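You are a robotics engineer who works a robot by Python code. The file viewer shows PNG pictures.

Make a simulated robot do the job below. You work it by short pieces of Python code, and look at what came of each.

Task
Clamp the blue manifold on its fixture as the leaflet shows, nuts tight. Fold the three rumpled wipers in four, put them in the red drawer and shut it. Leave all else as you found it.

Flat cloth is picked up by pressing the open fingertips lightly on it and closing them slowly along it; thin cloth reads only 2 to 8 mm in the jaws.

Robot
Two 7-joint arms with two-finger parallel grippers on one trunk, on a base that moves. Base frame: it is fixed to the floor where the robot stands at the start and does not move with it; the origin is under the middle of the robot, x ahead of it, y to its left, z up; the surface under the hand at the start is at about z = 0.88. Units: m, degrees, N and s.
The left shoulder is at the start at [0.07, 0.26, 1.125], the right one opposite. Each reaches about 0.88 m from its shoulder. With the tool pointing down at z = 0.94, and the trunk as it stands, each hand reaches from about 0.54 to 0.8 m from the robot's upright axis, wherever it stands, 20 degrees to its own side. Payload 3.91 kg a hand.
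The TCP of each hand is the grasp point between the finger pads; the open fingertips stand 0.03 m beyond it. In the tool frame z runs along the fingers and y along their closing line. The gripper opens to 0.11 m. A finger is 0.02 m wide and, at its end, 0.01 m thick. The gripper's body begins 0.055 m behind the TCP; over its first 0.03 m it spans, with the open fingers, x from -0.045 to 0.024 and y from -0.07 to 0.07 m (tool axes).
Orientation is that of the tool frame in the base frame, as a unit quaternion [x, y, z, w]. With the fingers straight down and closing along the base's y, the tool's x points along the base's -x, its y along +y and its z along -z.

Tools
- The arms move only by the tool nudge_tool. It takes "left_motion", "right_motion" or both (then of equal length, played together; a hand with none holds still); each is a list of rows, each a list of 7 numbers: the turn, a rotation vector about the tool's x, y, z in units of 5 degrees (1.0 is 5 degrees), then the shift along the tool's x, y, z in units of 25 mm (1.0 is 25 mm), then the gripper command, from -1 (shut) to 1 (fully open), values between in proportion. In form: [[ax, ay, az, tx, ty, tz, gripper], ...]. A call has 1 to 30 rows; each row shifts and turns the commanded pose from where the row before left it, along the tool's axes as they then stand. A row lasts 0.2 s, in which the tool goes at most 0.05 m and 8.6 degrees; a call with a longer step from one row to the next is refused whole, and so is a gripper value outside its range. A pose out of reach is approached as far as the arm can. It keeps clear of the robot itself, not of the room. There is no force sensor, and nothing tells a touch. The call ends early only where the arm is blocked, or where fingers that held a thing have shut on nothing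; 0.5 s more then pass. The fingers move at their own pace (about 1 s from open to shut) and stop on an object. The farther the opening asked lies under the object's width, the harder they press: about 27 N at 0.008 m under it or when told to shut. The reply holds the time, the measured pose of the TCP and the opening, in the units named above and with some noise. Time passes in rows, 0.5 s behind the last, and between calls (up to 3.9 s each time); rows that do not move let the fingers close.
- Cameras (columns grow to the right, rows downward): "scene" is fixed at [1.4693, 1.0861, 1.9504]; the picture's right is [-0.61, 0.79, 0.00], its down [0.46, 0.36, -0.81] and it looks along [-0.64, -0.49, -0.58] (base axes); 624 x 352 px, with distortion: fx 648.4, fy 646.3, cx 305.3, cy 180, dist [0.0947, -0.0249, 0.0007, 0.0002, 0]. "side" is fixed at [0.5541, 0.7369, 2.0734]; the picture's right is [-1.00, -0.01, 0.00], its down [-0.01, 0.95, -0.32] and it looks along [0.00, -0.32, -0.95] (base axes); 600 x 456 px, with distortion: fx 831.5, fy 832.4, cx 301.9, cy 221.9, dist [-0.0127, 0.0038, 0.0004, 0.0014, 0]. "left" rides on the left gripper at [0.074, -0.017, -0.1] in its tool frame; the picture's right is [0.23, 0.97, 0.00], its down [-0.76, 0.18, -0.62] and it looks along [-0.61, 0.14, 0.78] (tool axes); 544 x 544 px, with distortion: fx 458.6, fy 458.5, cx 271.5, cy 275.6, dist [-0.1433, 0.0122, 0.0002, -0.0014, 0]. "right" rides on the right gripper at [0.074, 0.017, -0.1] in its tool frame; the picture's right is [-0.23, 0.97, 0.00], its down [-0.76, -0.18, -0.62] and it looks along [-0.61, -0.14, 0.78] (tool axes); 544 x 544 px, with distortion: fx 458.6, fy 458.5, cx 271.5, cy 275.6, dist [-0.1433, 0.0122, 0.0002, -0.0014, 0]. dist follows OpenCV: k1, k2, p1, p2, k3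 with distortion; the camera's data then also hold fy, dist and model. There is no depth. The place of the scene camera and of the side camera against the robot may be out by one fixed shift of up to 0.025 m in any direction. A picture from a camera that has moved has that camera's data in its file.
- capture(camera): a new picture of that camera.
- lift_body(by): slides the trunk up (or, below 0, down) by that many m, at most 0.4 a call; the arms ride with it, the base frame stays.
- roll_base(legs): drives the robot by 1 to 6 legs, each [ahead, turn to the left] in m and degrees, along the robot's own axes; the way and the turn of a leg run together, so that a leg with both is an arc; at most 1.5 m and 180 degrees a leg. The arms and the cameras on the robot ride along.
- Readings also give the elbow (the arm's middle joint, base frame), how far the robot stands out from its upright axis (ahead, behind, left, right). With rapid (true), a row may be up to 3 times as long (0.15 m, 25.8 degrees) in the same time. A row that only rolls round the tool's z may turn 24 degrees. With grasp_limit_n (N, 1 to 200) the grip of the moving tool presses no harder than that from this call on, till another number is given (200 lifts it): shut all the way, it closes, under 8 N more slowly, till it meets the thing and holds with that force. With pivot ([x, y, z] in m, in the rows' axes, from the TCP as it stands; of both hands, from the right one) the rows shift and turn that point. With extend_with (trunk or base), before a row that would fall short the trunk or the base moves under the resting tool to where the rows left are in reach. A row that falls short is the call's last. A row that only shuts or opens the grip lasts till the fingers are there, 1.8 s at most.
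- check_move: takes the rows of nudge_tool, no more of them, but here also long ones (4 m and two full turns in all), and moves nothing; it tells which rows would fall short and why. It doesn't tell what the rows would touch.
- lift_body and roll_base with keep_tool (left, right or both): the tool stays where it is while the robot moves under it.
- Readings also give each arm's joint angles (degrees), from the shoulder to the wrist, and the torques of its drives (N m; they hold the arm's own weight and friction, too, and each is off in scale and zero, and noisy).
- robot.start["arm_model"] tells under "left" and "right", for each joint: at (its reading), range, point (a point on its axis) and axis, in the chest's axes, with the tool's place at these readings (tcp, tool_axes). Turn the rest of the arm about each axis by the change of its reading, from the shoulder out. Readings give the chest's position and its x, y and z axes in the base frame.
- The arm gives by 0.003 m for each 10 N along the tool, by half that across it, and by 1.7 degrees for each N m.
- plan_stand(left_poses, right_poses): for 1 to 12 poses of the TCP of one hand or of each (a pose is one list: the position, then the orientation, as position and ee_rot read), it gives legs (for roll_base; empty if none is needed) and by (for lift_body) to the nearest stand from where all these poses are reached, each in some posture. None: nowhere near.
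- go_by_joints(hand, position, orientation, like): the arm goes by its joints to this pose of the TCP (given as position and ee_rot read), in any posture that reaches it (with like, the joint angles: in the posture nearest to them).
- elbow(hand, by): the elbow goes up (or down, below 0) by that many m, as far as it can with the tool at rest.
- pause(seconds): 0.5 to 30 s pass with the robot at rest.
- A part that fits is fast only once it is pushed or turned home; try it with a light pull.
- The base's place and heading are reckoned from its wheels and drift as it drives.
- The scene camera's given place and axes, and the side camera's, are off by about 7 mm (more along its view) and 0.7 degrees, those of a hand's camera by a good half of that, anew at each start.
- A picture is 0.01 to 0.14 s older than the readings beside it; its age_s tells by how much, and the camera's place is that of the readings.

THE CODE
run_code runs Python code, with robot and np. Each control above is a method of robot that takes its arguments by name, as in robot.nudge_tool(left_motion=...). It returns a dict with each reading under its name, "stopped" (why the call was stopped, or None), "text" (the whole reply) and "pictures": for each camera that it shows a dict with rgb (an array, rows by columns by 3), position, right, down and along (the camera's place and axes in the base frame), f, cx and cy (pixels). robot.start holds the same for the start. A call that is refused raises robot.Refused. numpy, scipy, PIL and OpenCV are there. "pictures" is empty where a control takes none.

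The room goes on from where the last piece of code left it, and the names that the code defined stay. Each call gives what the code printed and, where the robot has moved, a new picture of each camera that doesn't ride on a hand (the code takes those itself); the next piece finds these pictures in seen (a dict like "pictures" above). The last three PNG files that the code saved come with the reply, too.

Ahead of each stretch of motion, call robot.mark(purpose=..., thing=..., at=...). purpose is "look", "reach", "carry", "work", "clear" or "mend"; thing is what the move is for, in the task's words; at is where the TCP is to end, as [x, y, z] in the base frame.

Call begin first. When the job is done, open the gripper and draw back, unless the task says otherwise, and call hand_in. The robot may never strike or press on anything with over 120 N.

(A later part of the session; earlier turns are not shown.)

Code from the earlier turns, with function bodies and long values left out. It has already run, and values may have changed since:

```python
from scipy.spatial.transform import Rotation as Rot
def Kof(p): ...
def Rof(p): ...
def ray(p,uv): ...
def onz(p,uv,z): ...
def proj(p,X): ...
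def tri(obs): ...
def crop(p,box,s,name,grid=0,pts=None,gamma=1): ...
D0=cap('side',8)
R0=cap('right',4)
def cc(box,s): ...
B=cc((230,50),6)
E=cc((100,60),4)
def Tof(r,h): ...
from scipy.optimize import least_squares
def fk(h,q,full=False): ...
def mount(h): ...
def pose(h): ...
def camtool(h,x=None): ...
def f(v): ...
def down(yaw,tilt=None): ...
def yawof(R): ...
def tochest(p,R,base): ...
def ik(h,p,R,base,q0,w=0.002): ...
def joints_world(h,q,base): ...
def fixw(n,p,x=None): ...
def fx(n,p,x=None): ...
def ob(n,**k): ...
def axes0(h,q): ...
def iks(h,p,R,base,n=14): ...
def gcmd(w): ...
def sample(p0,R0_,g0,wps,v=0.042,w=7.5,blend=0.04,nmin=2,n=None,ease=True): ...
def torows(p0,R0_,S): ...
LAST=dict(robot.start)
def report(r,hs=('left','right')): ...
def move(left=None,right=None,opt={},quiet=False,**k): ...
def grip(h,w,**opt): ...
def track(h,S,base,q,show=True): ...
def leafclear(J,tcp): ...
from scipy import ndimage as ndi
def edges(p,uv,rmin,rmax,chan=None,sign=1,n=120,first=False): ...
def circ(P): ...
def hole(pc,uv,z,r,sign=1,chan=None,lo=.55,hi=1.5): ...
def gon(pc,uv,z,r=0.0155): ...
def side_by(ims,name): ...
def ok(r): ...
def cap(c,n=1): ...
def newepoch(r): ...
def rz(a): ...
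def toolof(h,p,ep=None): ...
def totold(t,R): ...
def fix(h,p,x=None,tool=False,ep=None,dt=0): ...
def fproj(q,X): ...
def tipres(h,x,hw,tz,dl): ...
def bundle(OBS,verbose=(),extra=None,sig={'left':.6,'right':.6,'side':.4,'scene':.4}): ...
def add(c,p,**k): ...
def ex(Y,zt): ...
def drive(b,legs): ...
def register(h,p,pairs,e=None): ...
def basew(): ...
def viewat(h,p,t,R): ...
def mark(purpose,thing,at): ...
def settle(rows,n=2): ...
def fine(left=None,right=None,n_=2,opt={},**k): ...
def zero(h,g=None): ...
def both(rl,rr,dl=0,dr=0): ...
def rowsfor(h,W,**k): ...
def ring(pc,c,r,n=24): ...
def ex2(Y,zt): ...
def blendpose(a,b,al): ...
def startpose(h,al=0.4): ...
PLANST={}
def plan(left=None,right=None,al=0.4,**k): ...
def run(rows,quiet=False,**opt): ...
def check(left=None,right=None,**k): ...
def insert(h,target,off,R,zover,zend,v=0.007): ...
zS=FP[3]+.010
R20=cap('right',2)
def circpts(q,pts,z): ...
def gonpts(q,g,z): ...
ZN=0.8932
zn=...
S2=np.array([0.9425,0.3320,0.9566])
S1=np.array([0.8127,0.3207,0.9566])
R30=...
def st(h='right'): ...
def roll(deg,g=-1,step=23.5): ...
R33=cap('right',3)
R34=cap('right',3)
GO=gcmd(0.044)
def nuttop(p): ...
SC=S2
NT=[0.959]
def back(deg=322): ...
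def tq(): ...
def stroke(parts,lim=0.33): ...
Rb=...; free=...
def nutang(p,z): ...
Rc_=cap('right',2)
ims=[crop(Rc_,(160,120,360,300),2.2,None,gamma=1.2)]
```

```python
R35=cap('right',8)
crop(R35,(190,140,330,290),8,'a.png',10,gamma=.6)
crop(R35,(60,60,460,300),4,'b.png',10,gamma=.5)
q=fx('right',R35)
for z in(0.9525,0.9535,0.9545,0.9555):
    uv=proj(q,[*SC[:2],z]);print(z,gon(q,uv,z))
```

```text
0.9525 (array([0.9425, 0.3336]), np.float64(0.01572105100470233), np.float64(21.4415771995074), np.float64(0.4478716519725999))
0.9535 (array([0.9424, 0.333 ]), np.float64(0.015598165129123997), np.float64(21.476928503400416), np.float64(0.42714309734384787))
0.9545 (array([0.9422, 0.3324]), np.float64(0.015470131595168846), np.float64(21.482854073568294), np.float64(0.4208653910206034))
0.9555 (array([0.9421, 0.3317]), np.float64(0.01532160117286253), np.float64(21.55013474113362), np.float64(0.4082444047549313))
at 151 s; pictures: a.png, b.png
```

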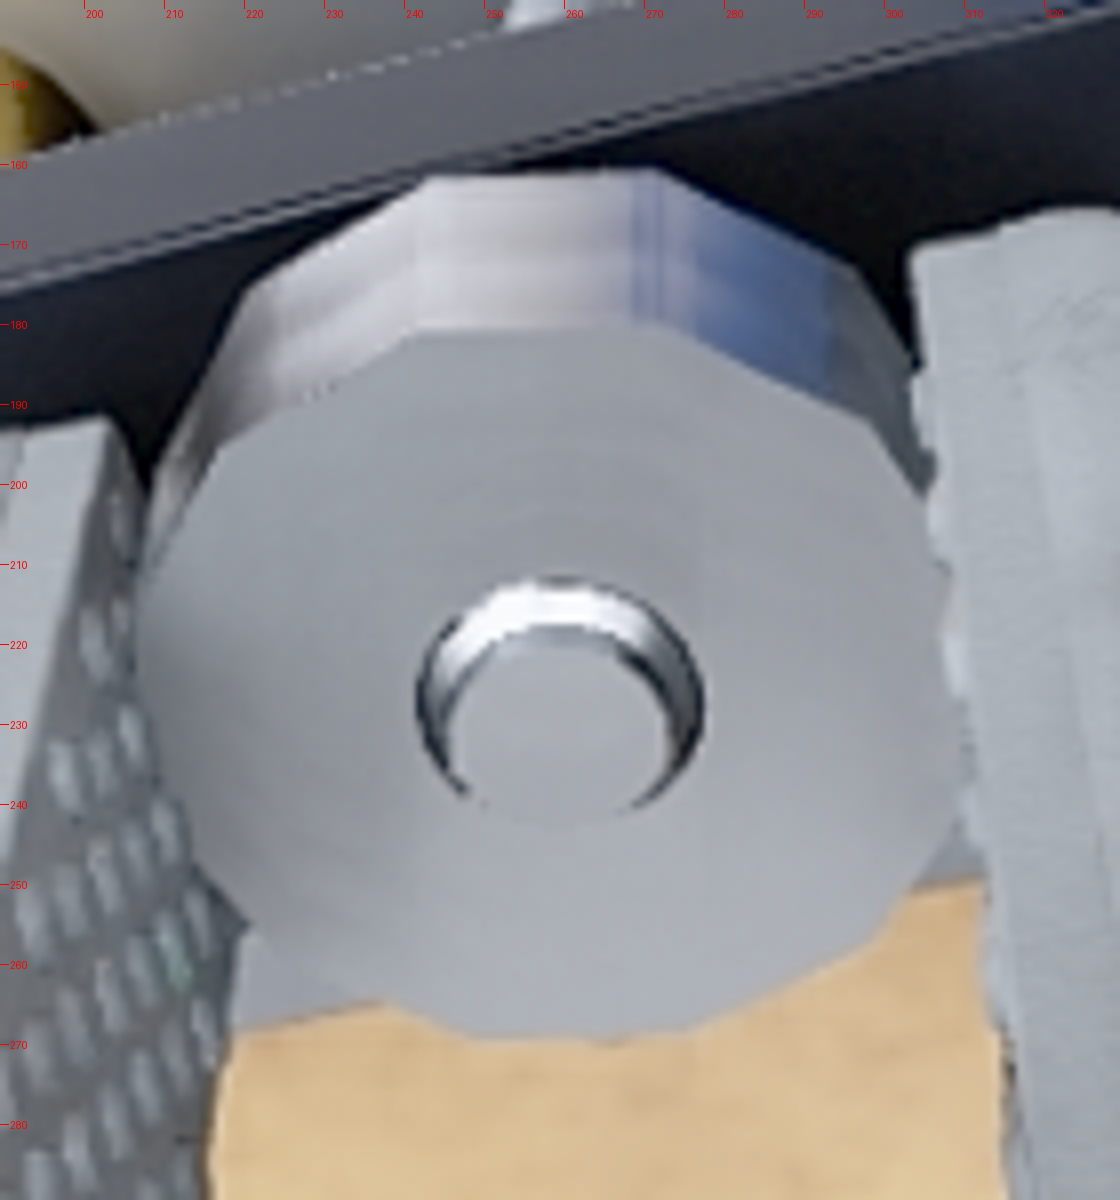

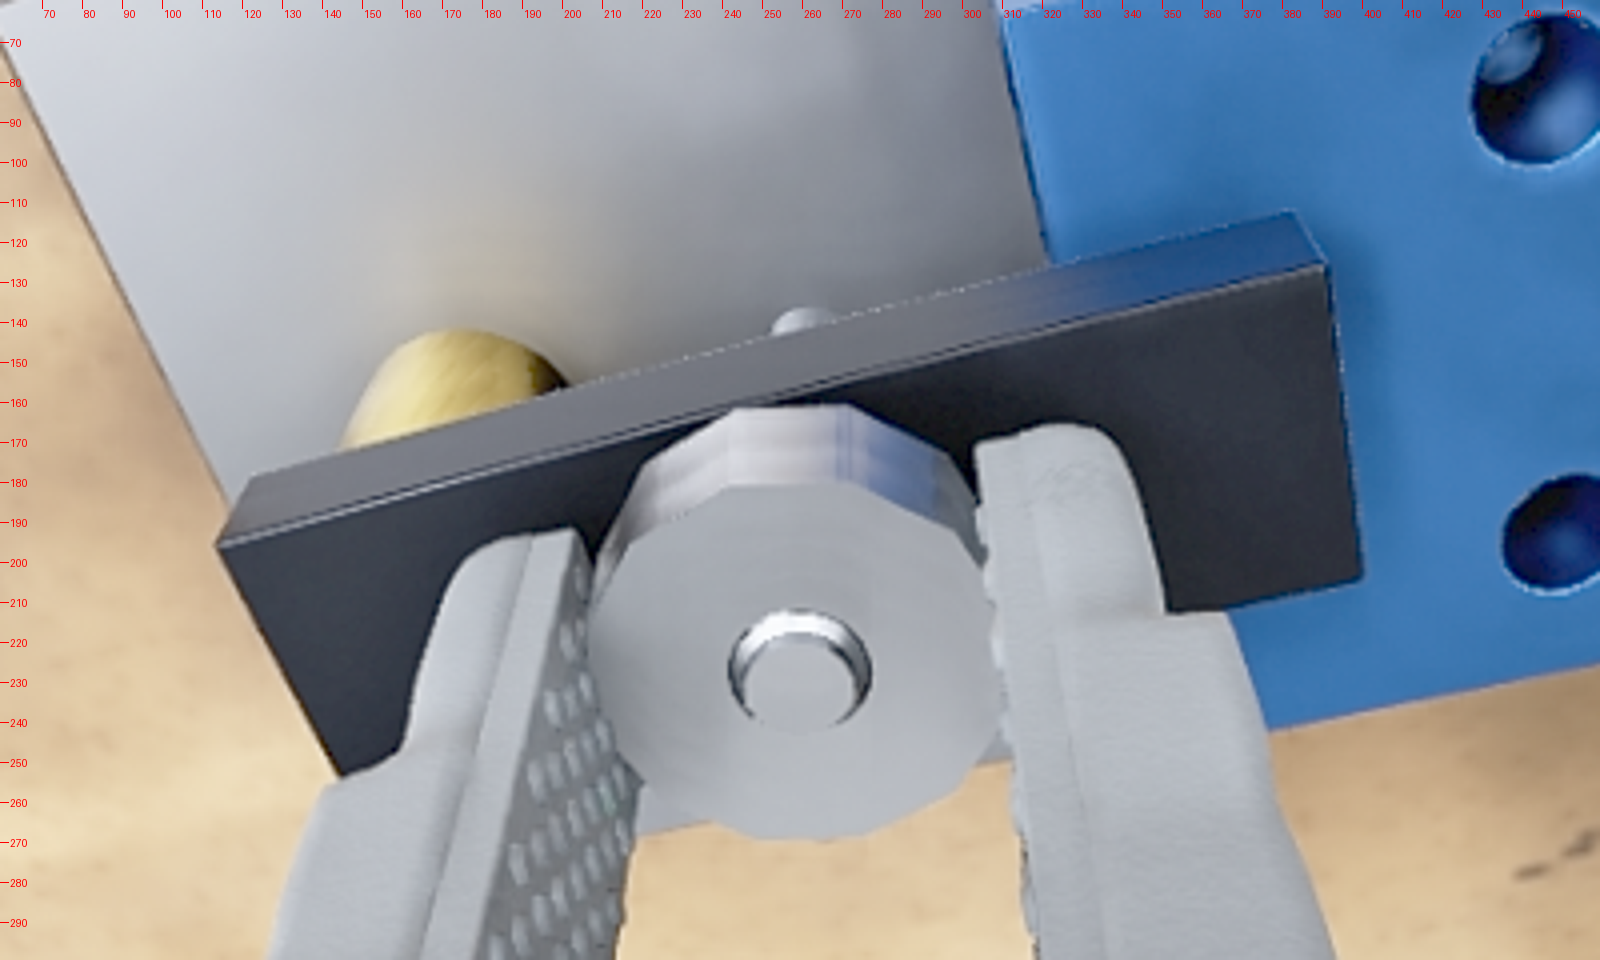

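```python
T_=cc((60,60),4);U_=cc((190,140),8);q=fx('right',R35)
for z in(0.936,0.937,0.938,0.939):
    P=onz(q,[T_(214,545),T_(1325,261),T_(1364,579)],z);Pb=onz(q,[T_(251,479),T_(1296,210)],z-.010);print(z,np.linalg.norm(P[0]-P[1]).round(5),np.linalg.norm(P[2]-P[1]).round(5),(P[0]+P[2])/2,np.linalg.norm(Pb[0]-Pb[1]).round(5))
V_=cc((100,20),2.5);P=onz(fx('right',R20),[V_(152,163),V_(423,93),V_(568,747),V_(377,778)],zS);print('ref',np.linalg.norm(P[1]-P[2]),np.linalg.norm(P[0]-P[3]),np.linalg.norm(P[0]-P[1]))
vs=[U_(417,333),U_(662,323),U_(868,418),U_(218,451),U_(465,1038),U_(690,1033),U_(872,945)]
for z in(0.9525,0.9535,0.9545):
    print(z,circ(onz(q,vs,z)[:,:2]),circpts(q,[U_(560,575),U_(705,700),U_(415,700),U_(665,785),U_(458,787),U_(660,610),U_(460,615)],z))
print('stud',onz(q,U_(559,737),.9566))
W_=cc((160,50),5);q30=fix('right',R30,tool=True);print('ref nut',circ(onz(q30,[W_(503,665),W_(355,700),W_(648,704),W_(500,1132),W_(365,1098),W_(628,1106),W_(730,1032)],zn)[:,:2]))
```

```text
0.936 0.09112 0.02825 [0.9435 0.3329 0.936 ] 0.09016
0.937 0.09043 0.02804 [0.9434 0.3323 0.937 ] 0.08952
0.938 0.08974 0.02783 [0.9433 0.3318 0.938 ] 0.08889
0.939 0.08905 0.02761 [0.9431 0.3312 0.939 ] 0.08825
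ref 0.09042400789693539 0.09021579124282264 0.028150173427795373
0.9525 (array([0.9423, 0.3336]), np.float64(0.0162689188717055), np.float64(0.04557208422658471)) (array([0.9425, 0.3334]), np.float64(0.005429782274397982), np.float64(0.03452861048142304))
0.9535 (array([0.9422, 0.333 ]), np.float64(0.016127905223729956), np.float64(0.04520278071833833)) (array([0.9423, 0.3328]), np.float64(0.0053825885418766995), np.float64(0.03445150795642043))
0.9545 (array([0.9421, 0.3323]), np.float64(0.015986891719907092), np.float64(0.04483273650119843)) (array([0.9422, 0.3322]), np.float64(0.005335396013275685), np.float64(0.03437163997950781))
stud [0.9422 0.3323 0.9566]
ref nut (array([-0.0002,  0.    ]), np.float64(0.016072828371212284), np.float64(0.032133236763595))
at 151 s; pictures: none, as the robot has not moved
```

```python
def strapang(p,c0,ang0=5.):
    """fit the strap's long top edges"""
    q=fx('right',p);g=ndi.gaussian_filter(p['rgb'].astype(float).mean(2),.5);out=[]
    return None
Z_=cc((100,20),3)
for nm,p,a,b in(('R33',R33,Z_(57,362),Z_(908,461)),('R34',R34,Z_(130,263),Z_(899,595)),('R35',R35,T_(214,545),T_(1325,261))):
    P=onz(fx('right',p),[a,b],.937);d=P[1]-P[0];print(nm,P.ravel(),np.degrees(np.arctan2(d[1],d[0]))%180,np.linalg.norm(d))
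side_by([crop(R34,(100,60,430,300),2.7,None,20,gamma=.6),crop(Rb,(100,60,430,300),2.7,None,20,gamma=.6,pts=proj(fx('right',Rb),onz(fx('right',R34),[Z_(130,263),Z_(899,595),Z_(61,491)],.937)))],'a.png')
```

```text
R33 [0.9894 0.3226 0.937  0.8993 0.3143 0.937 ] 5.267267726075545 0.09047265876659462
R34 [0.8976 0.3404 0.937  0.9876 0.3487 0.937 ] 5.292473586119771 0.09037517870922754
R35 [0.9897 0.3227 0.937  0.8997 0.314  0.937 ] 5.477890150237556 0.09042944878567902
at 151 s; pictures: a.png
```

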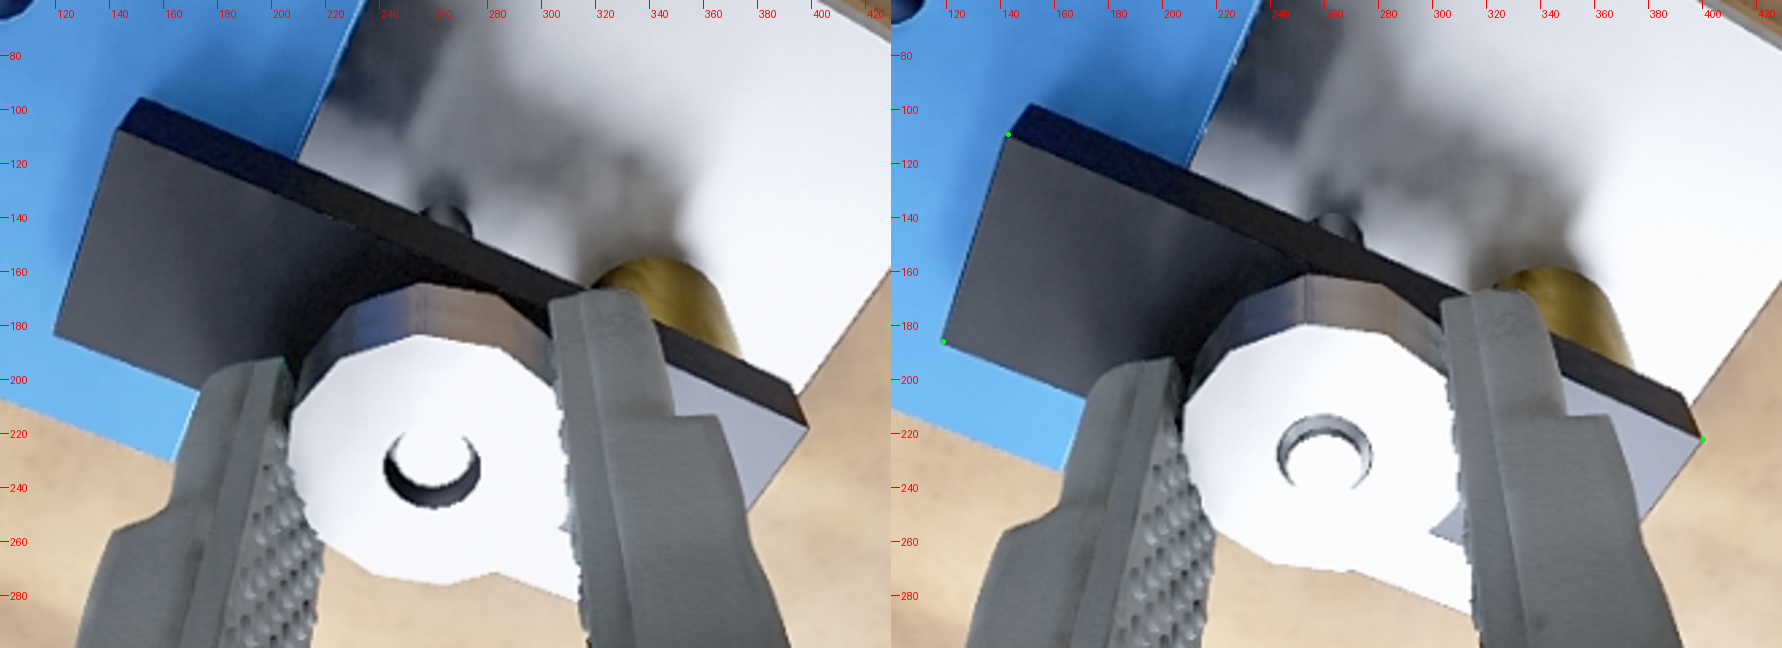

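```python
mark('work','nut',[S2[0],S2[1],0.9725])
run({'right':[[0,0,0,0,0,0.125,-1]]},quiet=True)
stroke([130])
R36=cap('right',6);print(nutang(R36,0.9542),nutang(R35,0.9542))
side_by([crop(R35,(190,140,330,290),6,None,10,gamma=.6),crop(R36,(190,140,330,290),6,None,10,gamma=1.0)],'a.png')
```

```text
turned 130 tq7 0.22 w 0.0304 q7 150.1  meas z 0.9721 cmd z 0.9724  xy err [-0.001   0.0006]  yaw lag 0.1
(np.float64(21.8), 0.025) (np.float64(22.2), 0.515)
at 153 s; pictures: scene, side, a.png
```

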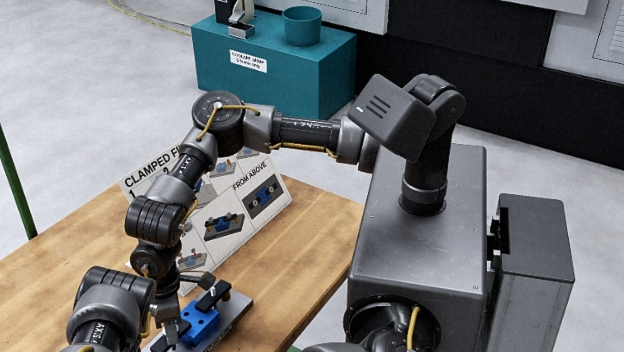

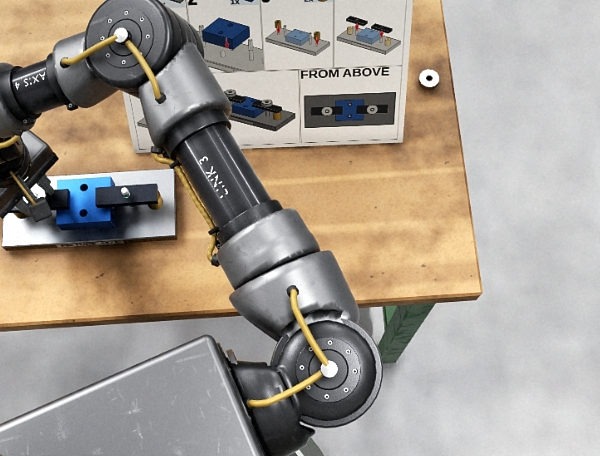

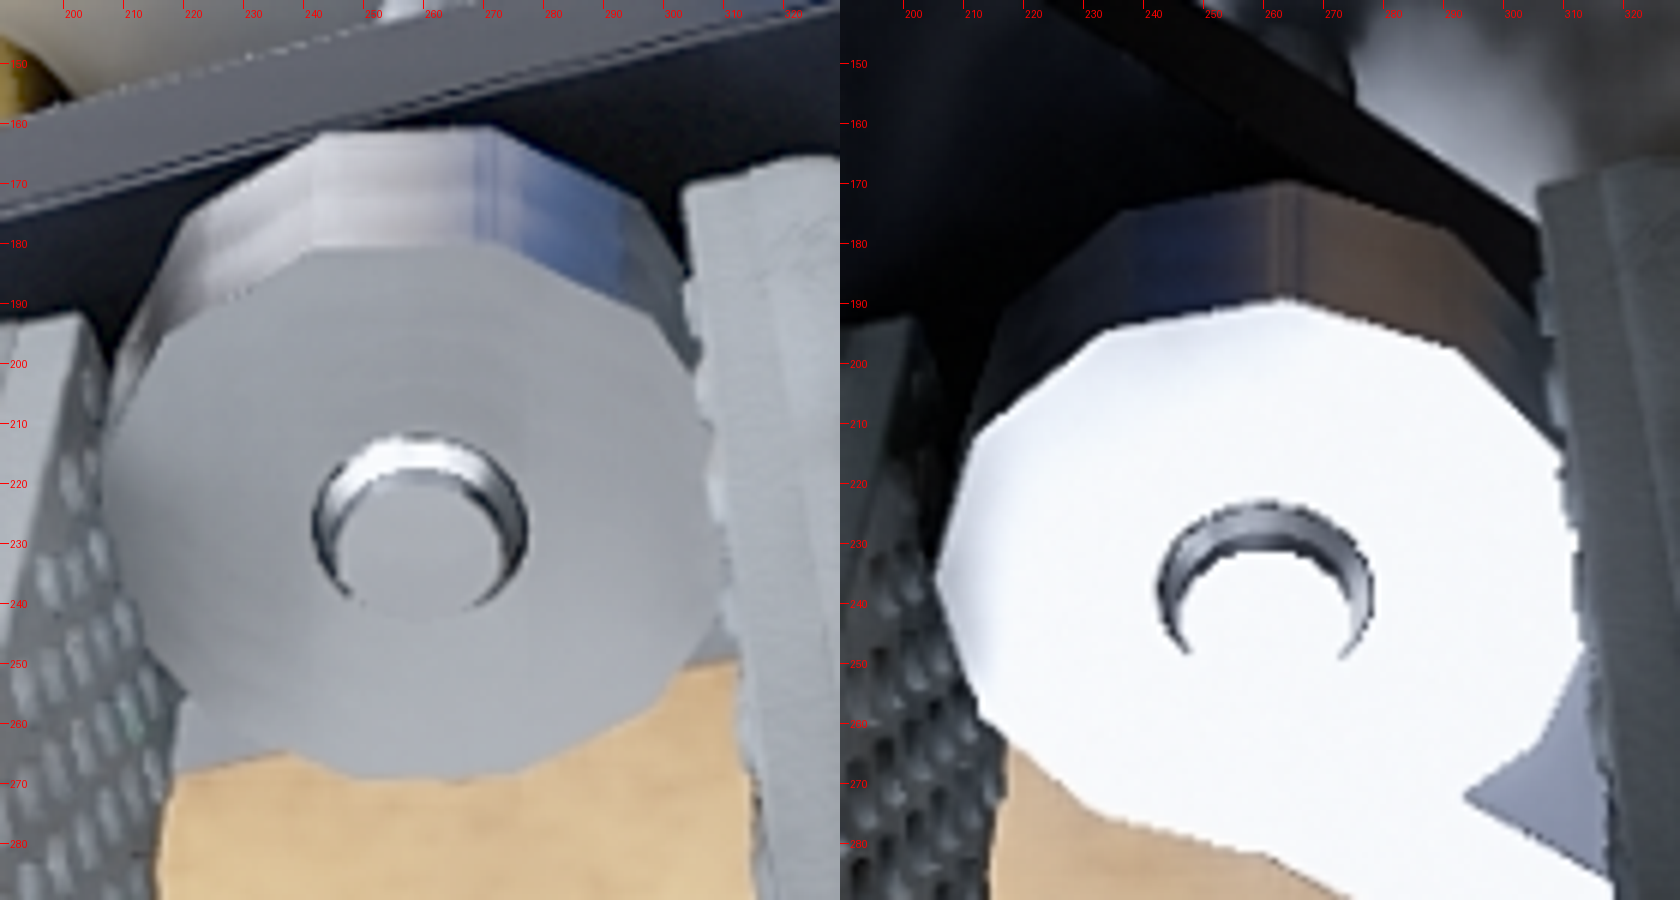

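```python
n1=tri([(fx('right',R0),hole(fx('right',R0),E(926,193),ZN,.0052)[2]),(fx('side',D0),B(1195,169))]);print(n1)
n1=onz(fx('right',R0),hole(fx('right',R0),E(926,193),ZN,.0052)[2],ZN);print(n1)
R1n=down(3,tilt=[0.5,-10,0]);print(R1n[:,2])
def nutpose(c,R,ztip=0.8822):
    # TCP such that the nut's rim centre lies on the tool axis
    zc=0.8872;s=(zc-ztip)/-R[2,2];return np.array([c[0],c[1],zc])-R[:,2]*(0.0325-s)
tn=nutpose(n1,R1n);print(tn)
mark('clear','nut',[S2[0],S2[1],1.02])
run({'right':[[0,0,0,0,0,0,gcmd(0.046)]]},quiet=True)
t,R=pose('right')
W=[((t[0],t[1],1.02),None,None),((0.72,0.31,1.02),None,None),((0.40,0.275,1.0),down(-5,tilt=[0,-6,0]),0.055),((0.33,0.17,0.985),R1n,None),(tn-R1n[:,2]*0.055,None,None)]
rows,S=plan(right=W,blend=0.03);PLANST.clear();o=track('right',S['right'],basew(),LAST['right_joint angles'],show=False);print([round(float(leafclear(a[2],s_[0])),3) for a,s_ in zip(o,S['right'])],o[-1][0],o[-1][2])
q,e=ik('right',tn,R1n,basew(),o[-1][0]);print(q,e,leafclear(joints_world('right',q,basew()),tn))
check(right=W,blend=0.03)
```

```text
(array([0.3579, 0.0967, 0.8926]), [0.0, 0.0])
[0.3577 0.0967 0.8932]
[ 0.1736  0.0087 -0.9848]
[0.3529 0.0965 0.9142]
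[0.216, 0.217, 0.199, 0.187, 0.183, 0.182, 0.18, 0.178, 0.175, 0.172, 0.169, 0.166, 0.162, 0.159, 0.152, 0.131, 0.111, 0.101, 0.086, 0.078, 0.077] [ 100.4482   68.7637 -119.9397   62.8162  -70.351    21.9872   18.1386] [[0.5954 0.6526 1.2744]
 [0.53   0.6217 1.2744]
 [0.4517 0.5399 1.2818]
 [0.2893 0.3284 1.2885]
 [0.3245 0.1042 1.2311]
 [0.3103 0.0943 1.1555]
 [0.3199 0.0948 1.1013]]
[  91.5283   66.9991 -119.0949   62.1449  -61.6164   22.4307   21.3253] 0.000142862288327366 0.0760995315363858
21 rows; every row is in reach
at 154 s; pictures: scene, side
```

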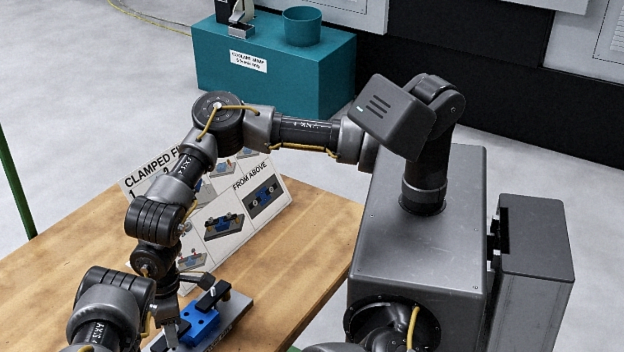

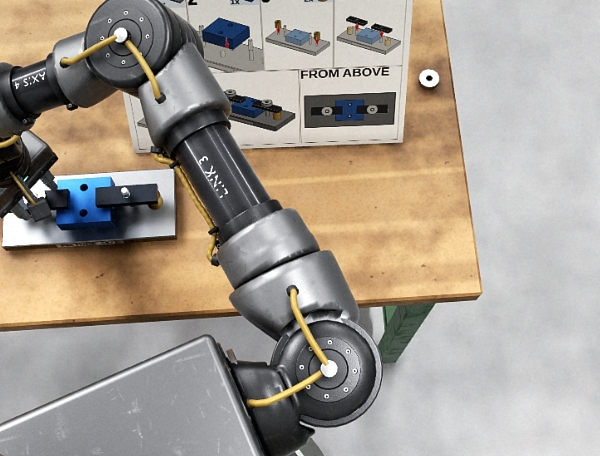

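```python
mark('reach','nut',tn)
fine(right=W,blend=0.03,n_=0)
R37=cap('right',3);Rc=fx('right',R37);hn=hole(Rc,proj(Rc,n1),ZN,.0052);gn=gon(Rc,hn[2],ZN);print(hn,gn,n1)
crop(R37,(0,0,544,400),2,'a.png',20,pts=[hn[2]])
```

```text
t 158.5 stopped: None base [0.7111, 0.8152, -64.0] chest z 1.2734
  right [0.343  0.0958 0.9693] yaw 3.2 z [ 0.168  0.01  -0.986] w 0.0534 q [104.6, 67.9, -127.3, 64.2, -67.3, 24.2, 20.2] tq [14.94, -7.15, 6.08, -1.16, 0.29, 0.01, 0.08] elb [0.272, 0.34, 1.297]
(array([0.3572, 0.0975, 0.8932]), np.float64(0.005174995704356791), array([265.4701, 152.5738]), np.float64(0.03252127634433173)) (array([0.3572, 0.0975]), np.float64(0.015517572111828819), np.float64(20.7533027532202), np.float64(0.04255910626006342)) [0.3577 0.0967 0.8932]
at 159 s; pictures: scene, side, a.png
```

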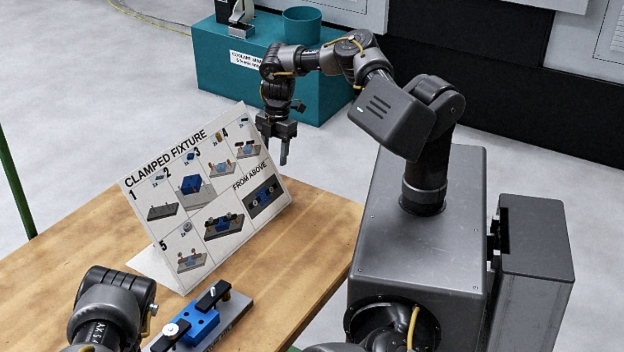

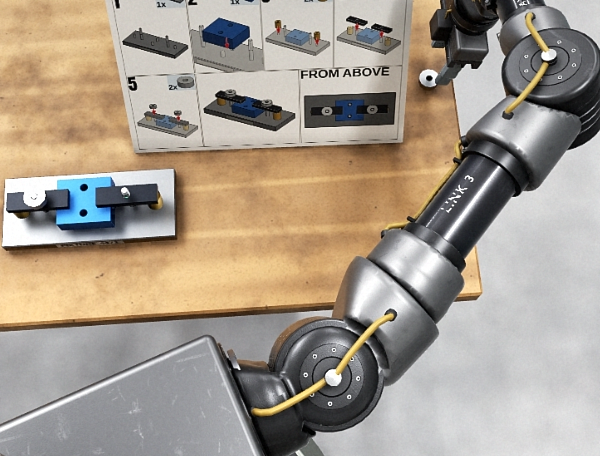

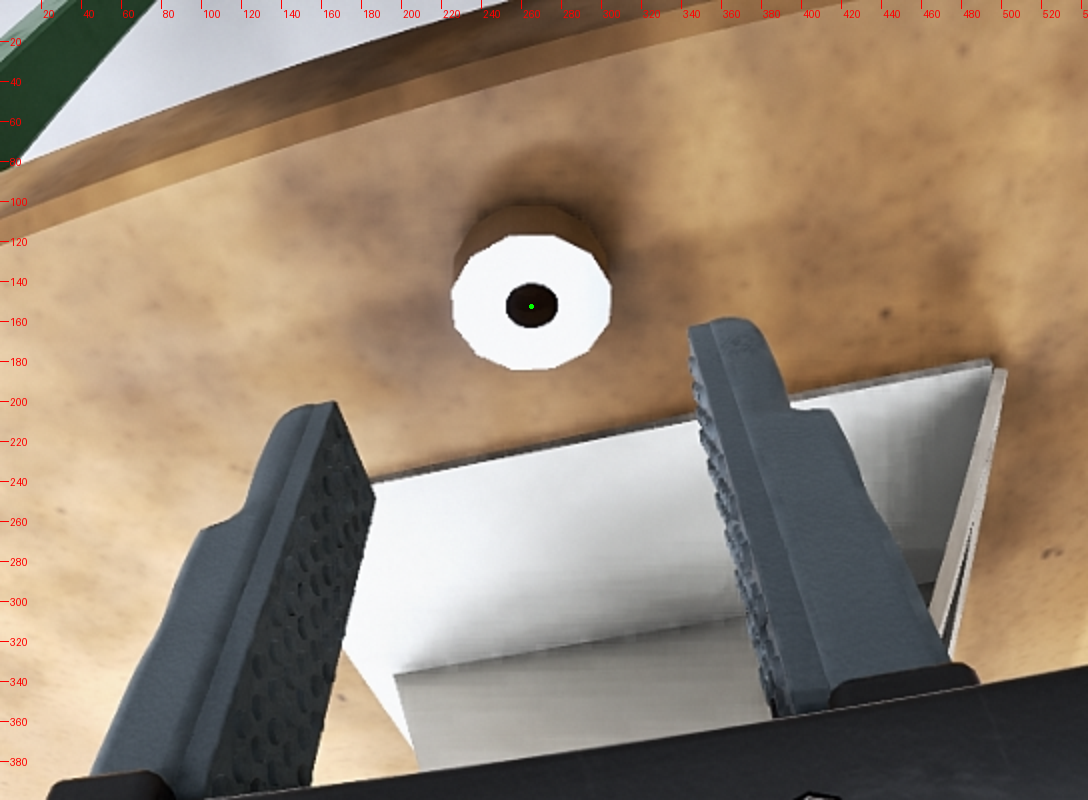

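```python
yn=gn[2]-30;R1n=down(yn)@Rot.from_euler('y',-10,degrees=True).as_matrix();print(R1n[:,2])
tn=nutpose(gn[0],R1n)
mark('reach','nut',tn)
fine(right=[(tn-R1n[:,2]*0.025,R1n,0.05),(tn,None,0.046)],v=0.025,n_=1)
R38=cap('right',2);h38=hole(fx('right',R38),proj(fx('right',R38),[*gn[0],ZN]),ZN,.0052);print(h38)
grip('right',0);R39=cap('right',3);tg,Rg=toolof('right',R39);h39=hole(fx('right',R39),h38[2],ZN,.0052);print(h39)
top_t=Rg.T@(h39[0]-tg);ax_t=Rg.T@[0,0,-1.];print(top_t,ax_t)
crop(R39,(160,120,360,320),4,'a.png',10,gamma=.8)
```

```text
[ 0.1714 -0.0279 -0.9848]
t 159.9 stopped: None base [0.7111, 0.8152, -63.9] chest z 1.2734
  right [0.352  0.0974 0.9145] yaw -9.1 z [ 0.168 -0.03  -0.985] w 0.0467 q [94.3, 68.8, -122.4, 66.8, -58.1, 20.2, 36.4] tq [14.43, -3.97, 6.18, -1.44, 0.37, 0.0, 0.1] elb [0.269, 0.342, 1.269]
(array([0.3573, 0.0975, 0.8932]), np.float64(0.005176102527217733), array([264.3914, 230.3584]), np.float64(0.059510337849676215))
t 160.8 stopped: None base [0.7111, 0.8152, -63.9] chest z 1.2734
  right [0.3524 0.0984 0.9146] yaw -9.1 z [ 0.169 -0.03  -0.985] w 0.029 q [94.3, 68.9, -122.3, 67.1, -58.1, 20.1, 36.5] tq [13.62, -4.64, 5.77, -1.78, 0.28, -0.03, 0.04] elb [0.269, 0.342, 1.269]
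(array([0.3589, 0.0974, 0.8932]), np.float64(0.005184413678245533), array([261.9623, 233.9955]), np.float64(0.03820785804766521))
[-0.0028  0.      0.0222] [0.1711 0.0027 0.9852]
at 161 s; pictures: scene, side, a.png
```

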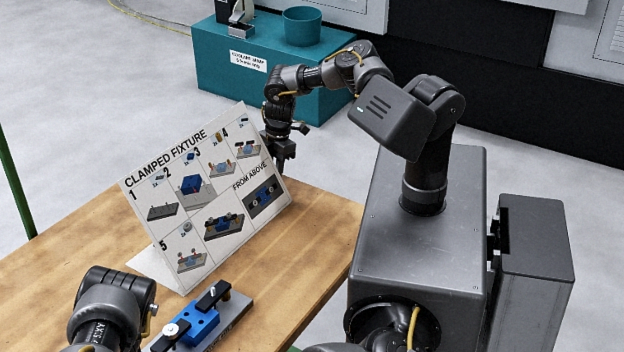

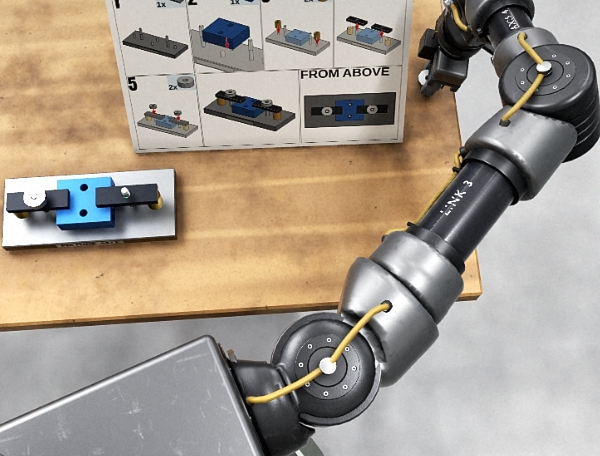

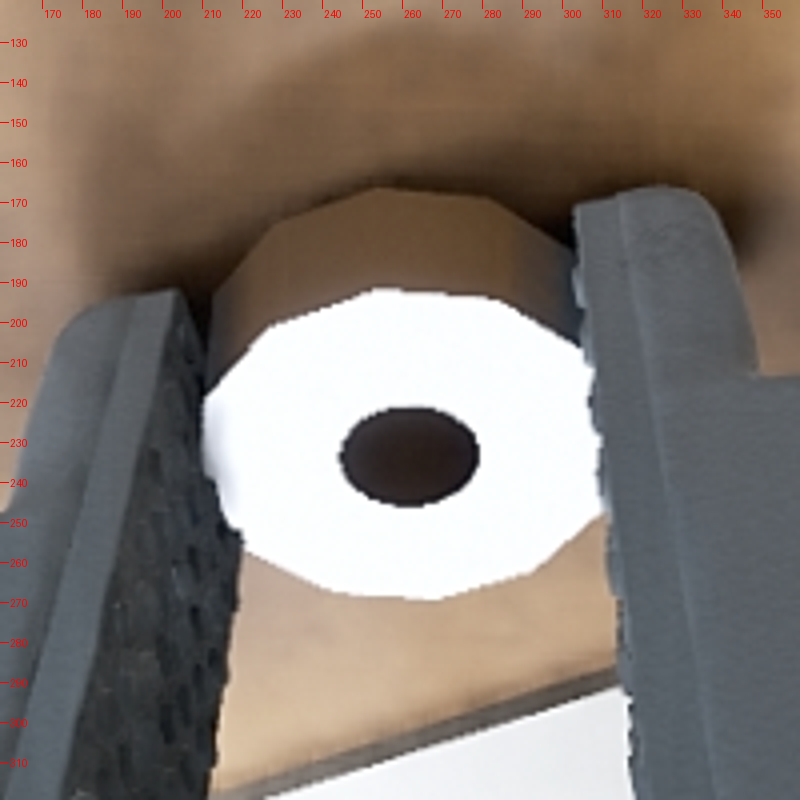

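```python
Rs=rz(np.radians(94))@Rg
mouth_t=top_t+ax_t*0.016
def tcp_for(mouth,R,mt): return np.array(mouth)-R@mt
camdir=Rs[:,0].copy();camdir[2]=0;camdir/=np.linalg.norm(camdir)
w=tcp_for(S1+[0,0,0.022]-camdir*0.012,Rs,mouth_t)
W=[(tg-Rg[:,2]*0.05,Rg,0),((0.33,0.17,0.985),None,0),((0.41,0.28,1.0),None,0),((0.70,0.32,1.018),rz(np.radians(70))@Rg,0),(w,Rs,0)]
if ok(check(right=W,blend=0.03)):
    mark('carry','nut',[S1[0],S1[1],0.98])
    fine(right=W,blend=0.03,n_=1)
    R40=cap('right',6);Rc=fx('right',R40)
    crop(R40,(190,90,340,290),7,'a.png',10,pts=ring(Rc,S1,.0043),gamma=.8)
```

```text
21 rows; every row is in reach
t 165.6 stopped: None base [0.7111, 0.8152, -64.0] chest z 1.2792
  right [0.813  0.326  1.0167] yaw 84.6 z [ 0.023  0.164 -0.986] w 0.029 q [103.7, 21.1, -111.3, 109.7, -65.4, 14.9, 28.9] tq [20.63, -1.8, 7.16, -0.55, 0.37, 0.02, 0.11] elb [0.564, 0.27, 1.354]
at 166 s; pictures: scene, side, a.png
```

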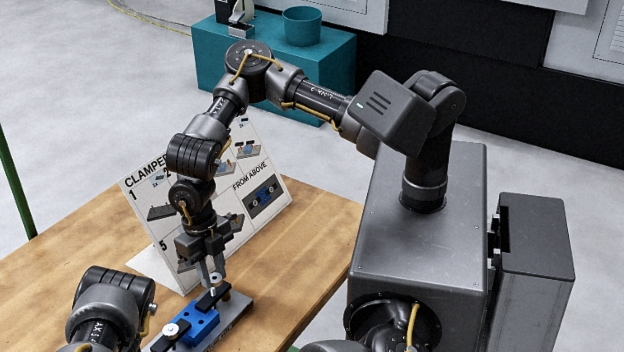

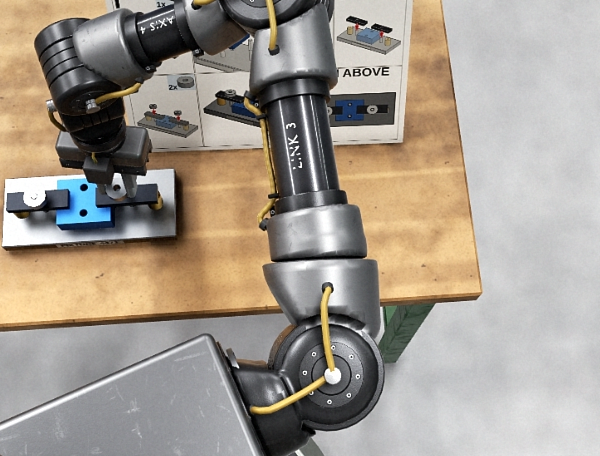

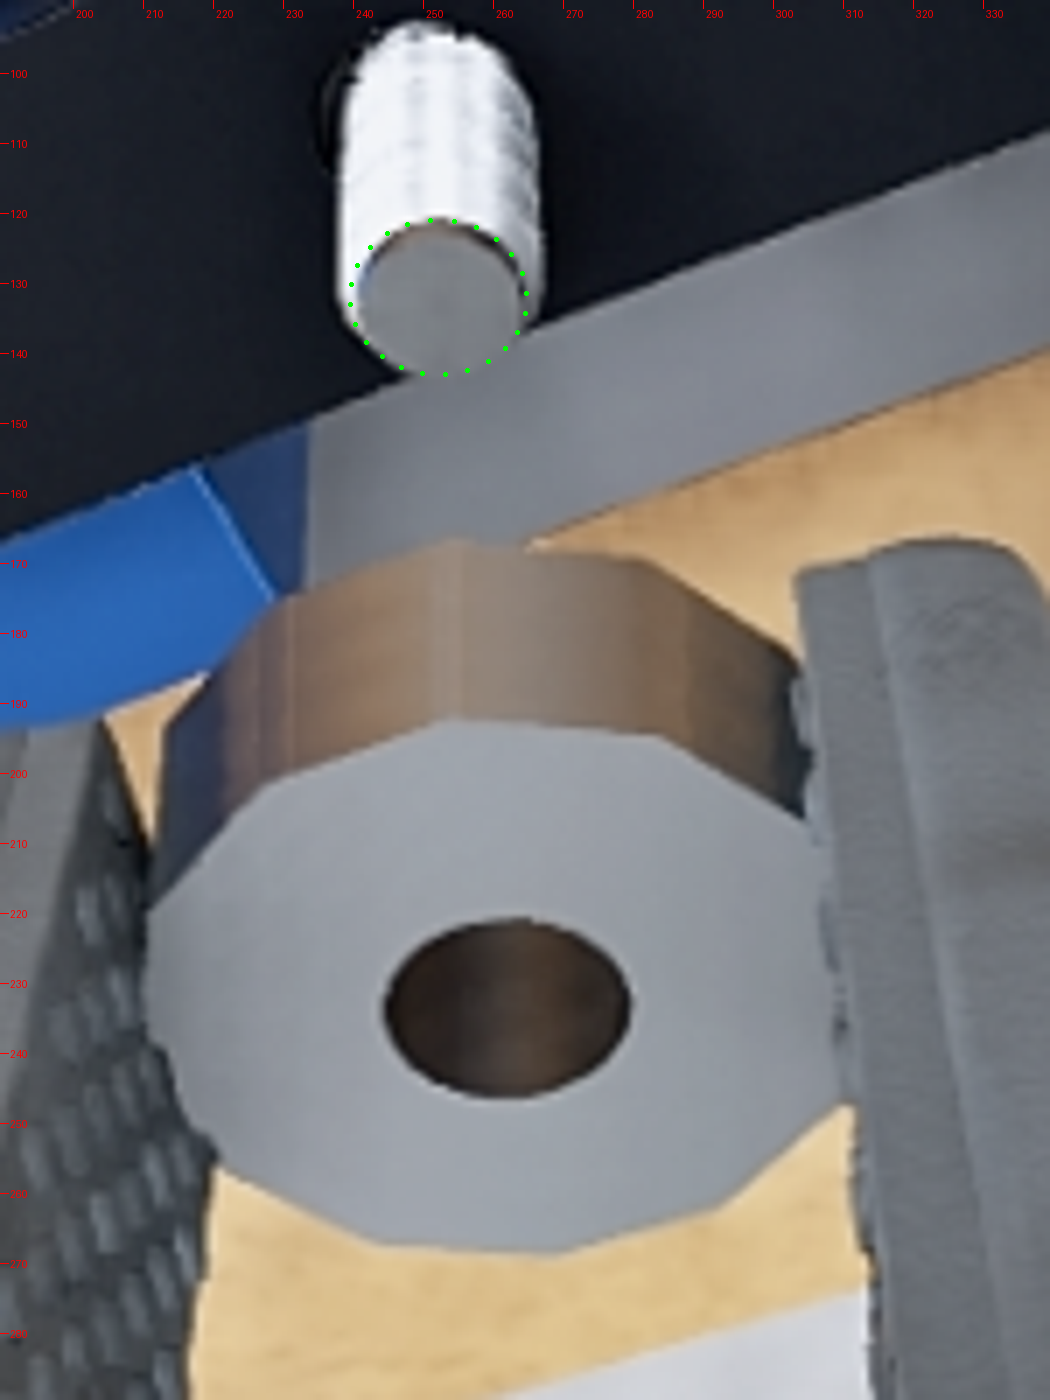

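```python
Y_=cc((190,90),7);q=fix('right',R40,tool=True)
topv={0:(447,718),1:(664,736),-1:(272,783),-2:(147,912),-4:(218,1168),-5:(372,1243),6:(560,1254),5:(722,1207),4:(842,1103)};botv={0:(455,537),1:(645,559),-1:(283,598),-2:(162,730)}
def nm(v):
    R=Rot.from_rotvec(v[3:]).as_matrix();o=[]
    for d,z in((topv,0),(botv,.012)):
        for k,uv in d.items():
            a=np.radians(30*k);o.append(fproj(q,v[:3]+R@[.01607*np.cos(a),.01607*np.sin(a),z])[0]-Y_(*uv))
    return np.ravel(o)
s=least_squares(nm,np.r_[top_t,0,.17,0.1],x_scale=[.001]*3+[.03]*3,loss='soft_l1');axf=Rot.from_rotvec(s.x[3:]).as_matrix()[:,2];print(s.x,axf,np.abs(s.fun).max(),top_t,ax_t)
print(s.x[:3]+.016*axf,mouth_t)
```

```text
[-0.0032 -0.      0.0229  0.0054  0.1818  0.1042] [0.1808 0.0041 0.9835] 1.5847034418554244 [-0.0028  0.      0.0222] [0.1711 0.0027 0.9852]
[-0.0003  0.      0.0386] [-0.0001  0.0001  0.0379]
at 166 s; pictures: none, as the robot has not moved
```

```python
mouth_t=np.array([-0.0002,0,0.0381])
def mouth(): p,Q=pose('right');return p+Q@mouth_t
fine(right=[(tcp_for(S1+[0,0,.012],Rs,mouth_t),Rs,0),(tcp_for(S1+[0,0,.004],Rs,mouth_t),Rs,0)],v=0.015,n_=2,blend=0.005);print(mouth()-S1)
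rows,S=plan(right=[(tcp_for(S1+[0,0,.0025],Rs,mouth_t),Rs,0),(tcp_for(S1+[0,0,-.004],Rs,mouth_t),Rs,0)],v=0.003,al=.8,blend=.001);r=run(rows);print(mouth()-S1)
if st()<0.0015:
    rows,S=plan(right=[(tcp_for(S1+[0,0,-.015],Rs,mouth_t),Rs,0)],v=0.005,al=0);r=run(rows);print(mouth()-S1);st()
R41=cap('right',3);crop(R41,(190,130,340,290),6,'a.png',10,gamma=.8)
```

```text
t 166.8 stopped: None base [0.7111, 0.8152, -63.9] chest z 1.2792
  right [0.8122 0.3136 0.9991] yaw 85.0 z [ 0.016  0.172 -0.985] w 0.029 q [101.8, 21.0, -112.8, 106.2, -64.9, 14.6, 25.0] tq [21.63, -1.65, 7.17, -0.13, 0.26, 0.08, 0.16] elb [0.566, 0.268, 1.342]
[ 0.0001 -0.0003  0.005 ]
t 168.1 stopped: None base [0.7111, 0.8152, -63.9] chest z 1.2792
  right [0.8121 0.314  0.9905] yaw 85.0 z [ 0.016  0.172 -0.985] w 0.029 q [100.8, 20.8, -113.1, 105.9, -64.6, 13.7, 24.6] tq [21.12, -2.2, 7.05, -0.66, 0.23, 0.07, 0.13] elb [0.567, 0.267, 1.336]
[ 0.0001  0.0001 -0.0036]
  meas z 0.9905 cmd z 0.9901  xy err [0.0001 0.    ]  yaw lag 0.2
t 169.0 stopped: None base [0.7111, 0.8152, -63.9] chest z 1.2794
  right [0.8121 0.3147 0.9824] yaw 85.0 z [ 0.017  0.173 -0.985] w 0.029 q [99.8, 20.7, -113.4, 105.3, -64.2, 13.0, 24.1] tq [17.88, -1.82, 5.52, -0.39, 0.22, -0.3, 0.07] elb [0.568, 0.266, 1.329]
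[ 0.0001  0.0007 -0.0116]
  meas z 0.9824 cmd z 0.9791  xy err [0.0002 0.0006]  yaw lag 0.2
at 169 s; pictures: scene, side, a.png
```

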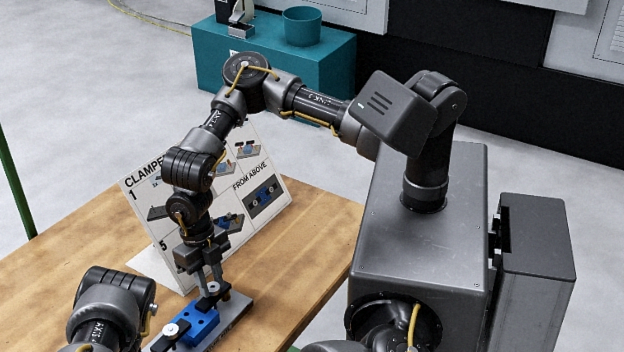

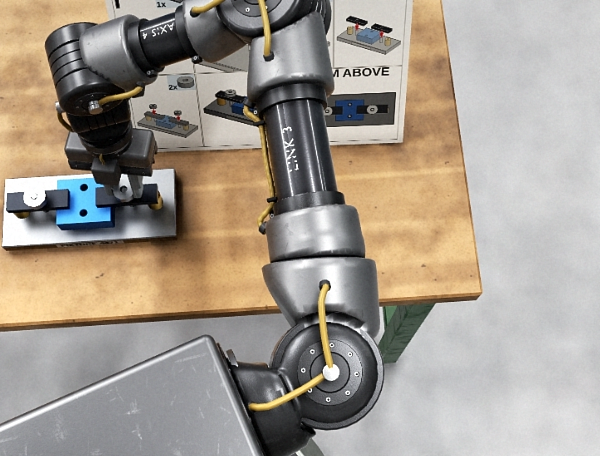

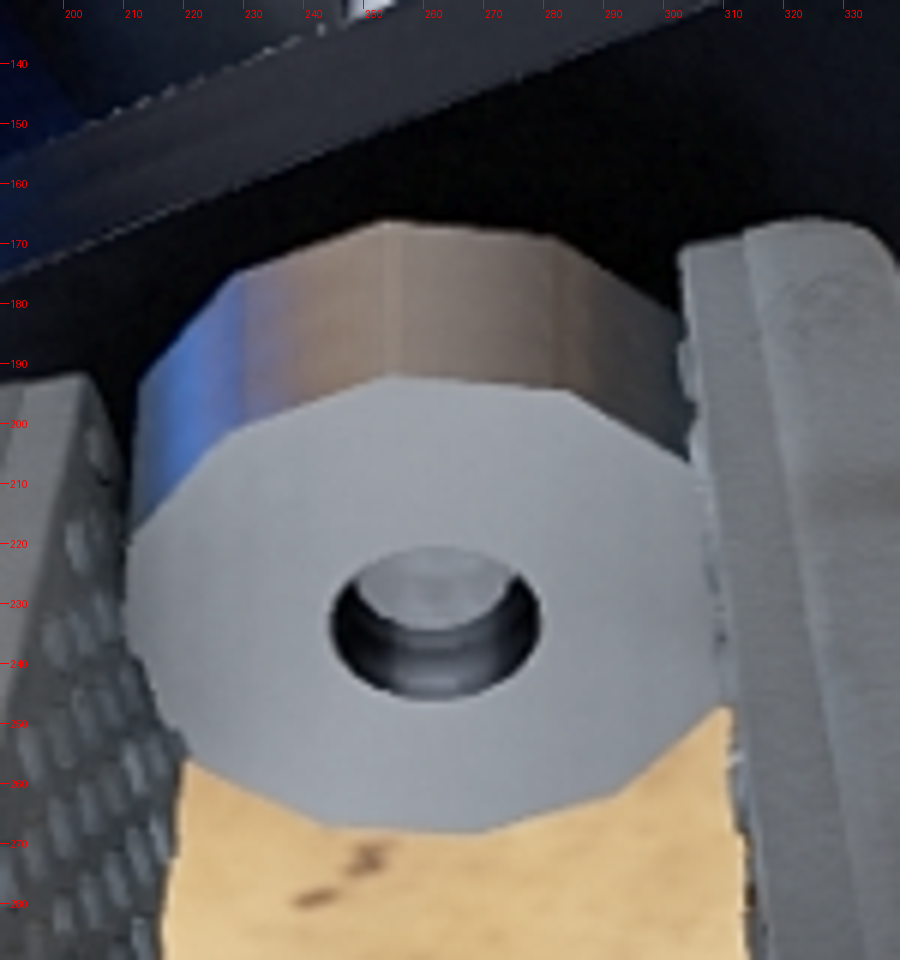

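```python
SC=S1;NT[0]=0.9609
mark('work','nut',[S1[0],S1[1],0.9725])
run({'right':[[0,0,0,0,0,-0.12,-1],[0,0,0,0,0,0,gcmd(0.046)]]},quiet=True)
rows,S=plan(right=[((S1[0],S1[1],0.9778),down(97),0.046)],v=0.01,al=.4)
r=run({'right':rows['right']+roll(-181,GO)+[[0,0,0,0,0,0,-1]]});st()
p=cap('right',2);print('top',nuttop(p),nutang(p,NT[0]))
r=run({'right':[[0,0,0,0,0,0.11,-1]]+roll(322)});st()
p=cap('right',2);NT[0]-=.0013;print('top',nuttop(p),nutang(p,NT[0]));ims=[crop(p,(190,140,330,290),4,None,gamma=1)]
if pose('right')[0][2]<0.9772 and not r['stopped']:
    for k in range(2):
        r=back();free,tot=stroke([322]);p=cap('right',2);NT[0]-=.0013;print('top',nuttop(p),nutang(p,NT[0]));ims.append(crop(p,(190,140,330,290),4,None,gamma=1))
        if not free: break
side_by(ims,'a.png')
```

```text
t 173.2 stopped: None base [0.7111, 0.8152, -63.9] chest z 1.2803
  right [0.813  0.3205 0.9776] yaw -82.1 z [ 0.001 -0.004 -1.   ] w 0.0304 q [110.2, 11.6, -130.4, 113.2, -49.8, 5.0, -156.4] tq [19.73, -2.36, 5.15, 0.58, -0.1, 0.19, 0.14] elb [0.617, 0.292, 1.391]
  meas z 0.9776 cmd z 0.9778  xy err [ 0.0003 -0.0002]  yaw lag -0.1
top (np.float64(0.9607569060495945), np.float64(0.042552062247822306)) (np.float64(4.5), 0.026)
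t 176.7 stopped: None base [0.7111, 0.8152, -63.9] chest z 1.2794
  right [0.8128 0.3209 0.9762] yaw -44.1 z [-0.001 -0.002 -1.   ] w 0.029 q [96.6, 18.7, -108.2, 111.1, -72.9, 0.0, 160.8] tq [18.52, -1.98, 6.36, 0.15, 0.24, 0.09, 0.18] elb [0.584, 0.267, 1.312]
  meas z 0.9762 cmd z 0.9750  xy err [0.0001 0.0002]  yaw lag -0.1
top (np.float64(0.9598303598190182), np.float64(0.06475768639077703)) (np.float64(24.0), 0.02)
turned 322 tq7 0.06 w 0.029 q7 161.1  meas z 0.9744 cmd z 0.9750  xy err [0.0004 0.0001]  yaw lag -0.2
top (np.float64(0.9583686420426154), np.float64(0.03872860338587428)) (np.float64(9.1), 0.018)
turned 322 tq7 0.14 w 0.029 q7 161.5  meas z 0.9737 cmd z 0.9750  xy err [0.0003 0.0001]  yaw lag -0.3
top (np.float64(0.9572751244612907), np.float64(0.05146165707270271)) (np.float64(24.2), 0.021)
at 193 s; pictures: scene, side, a.png
```

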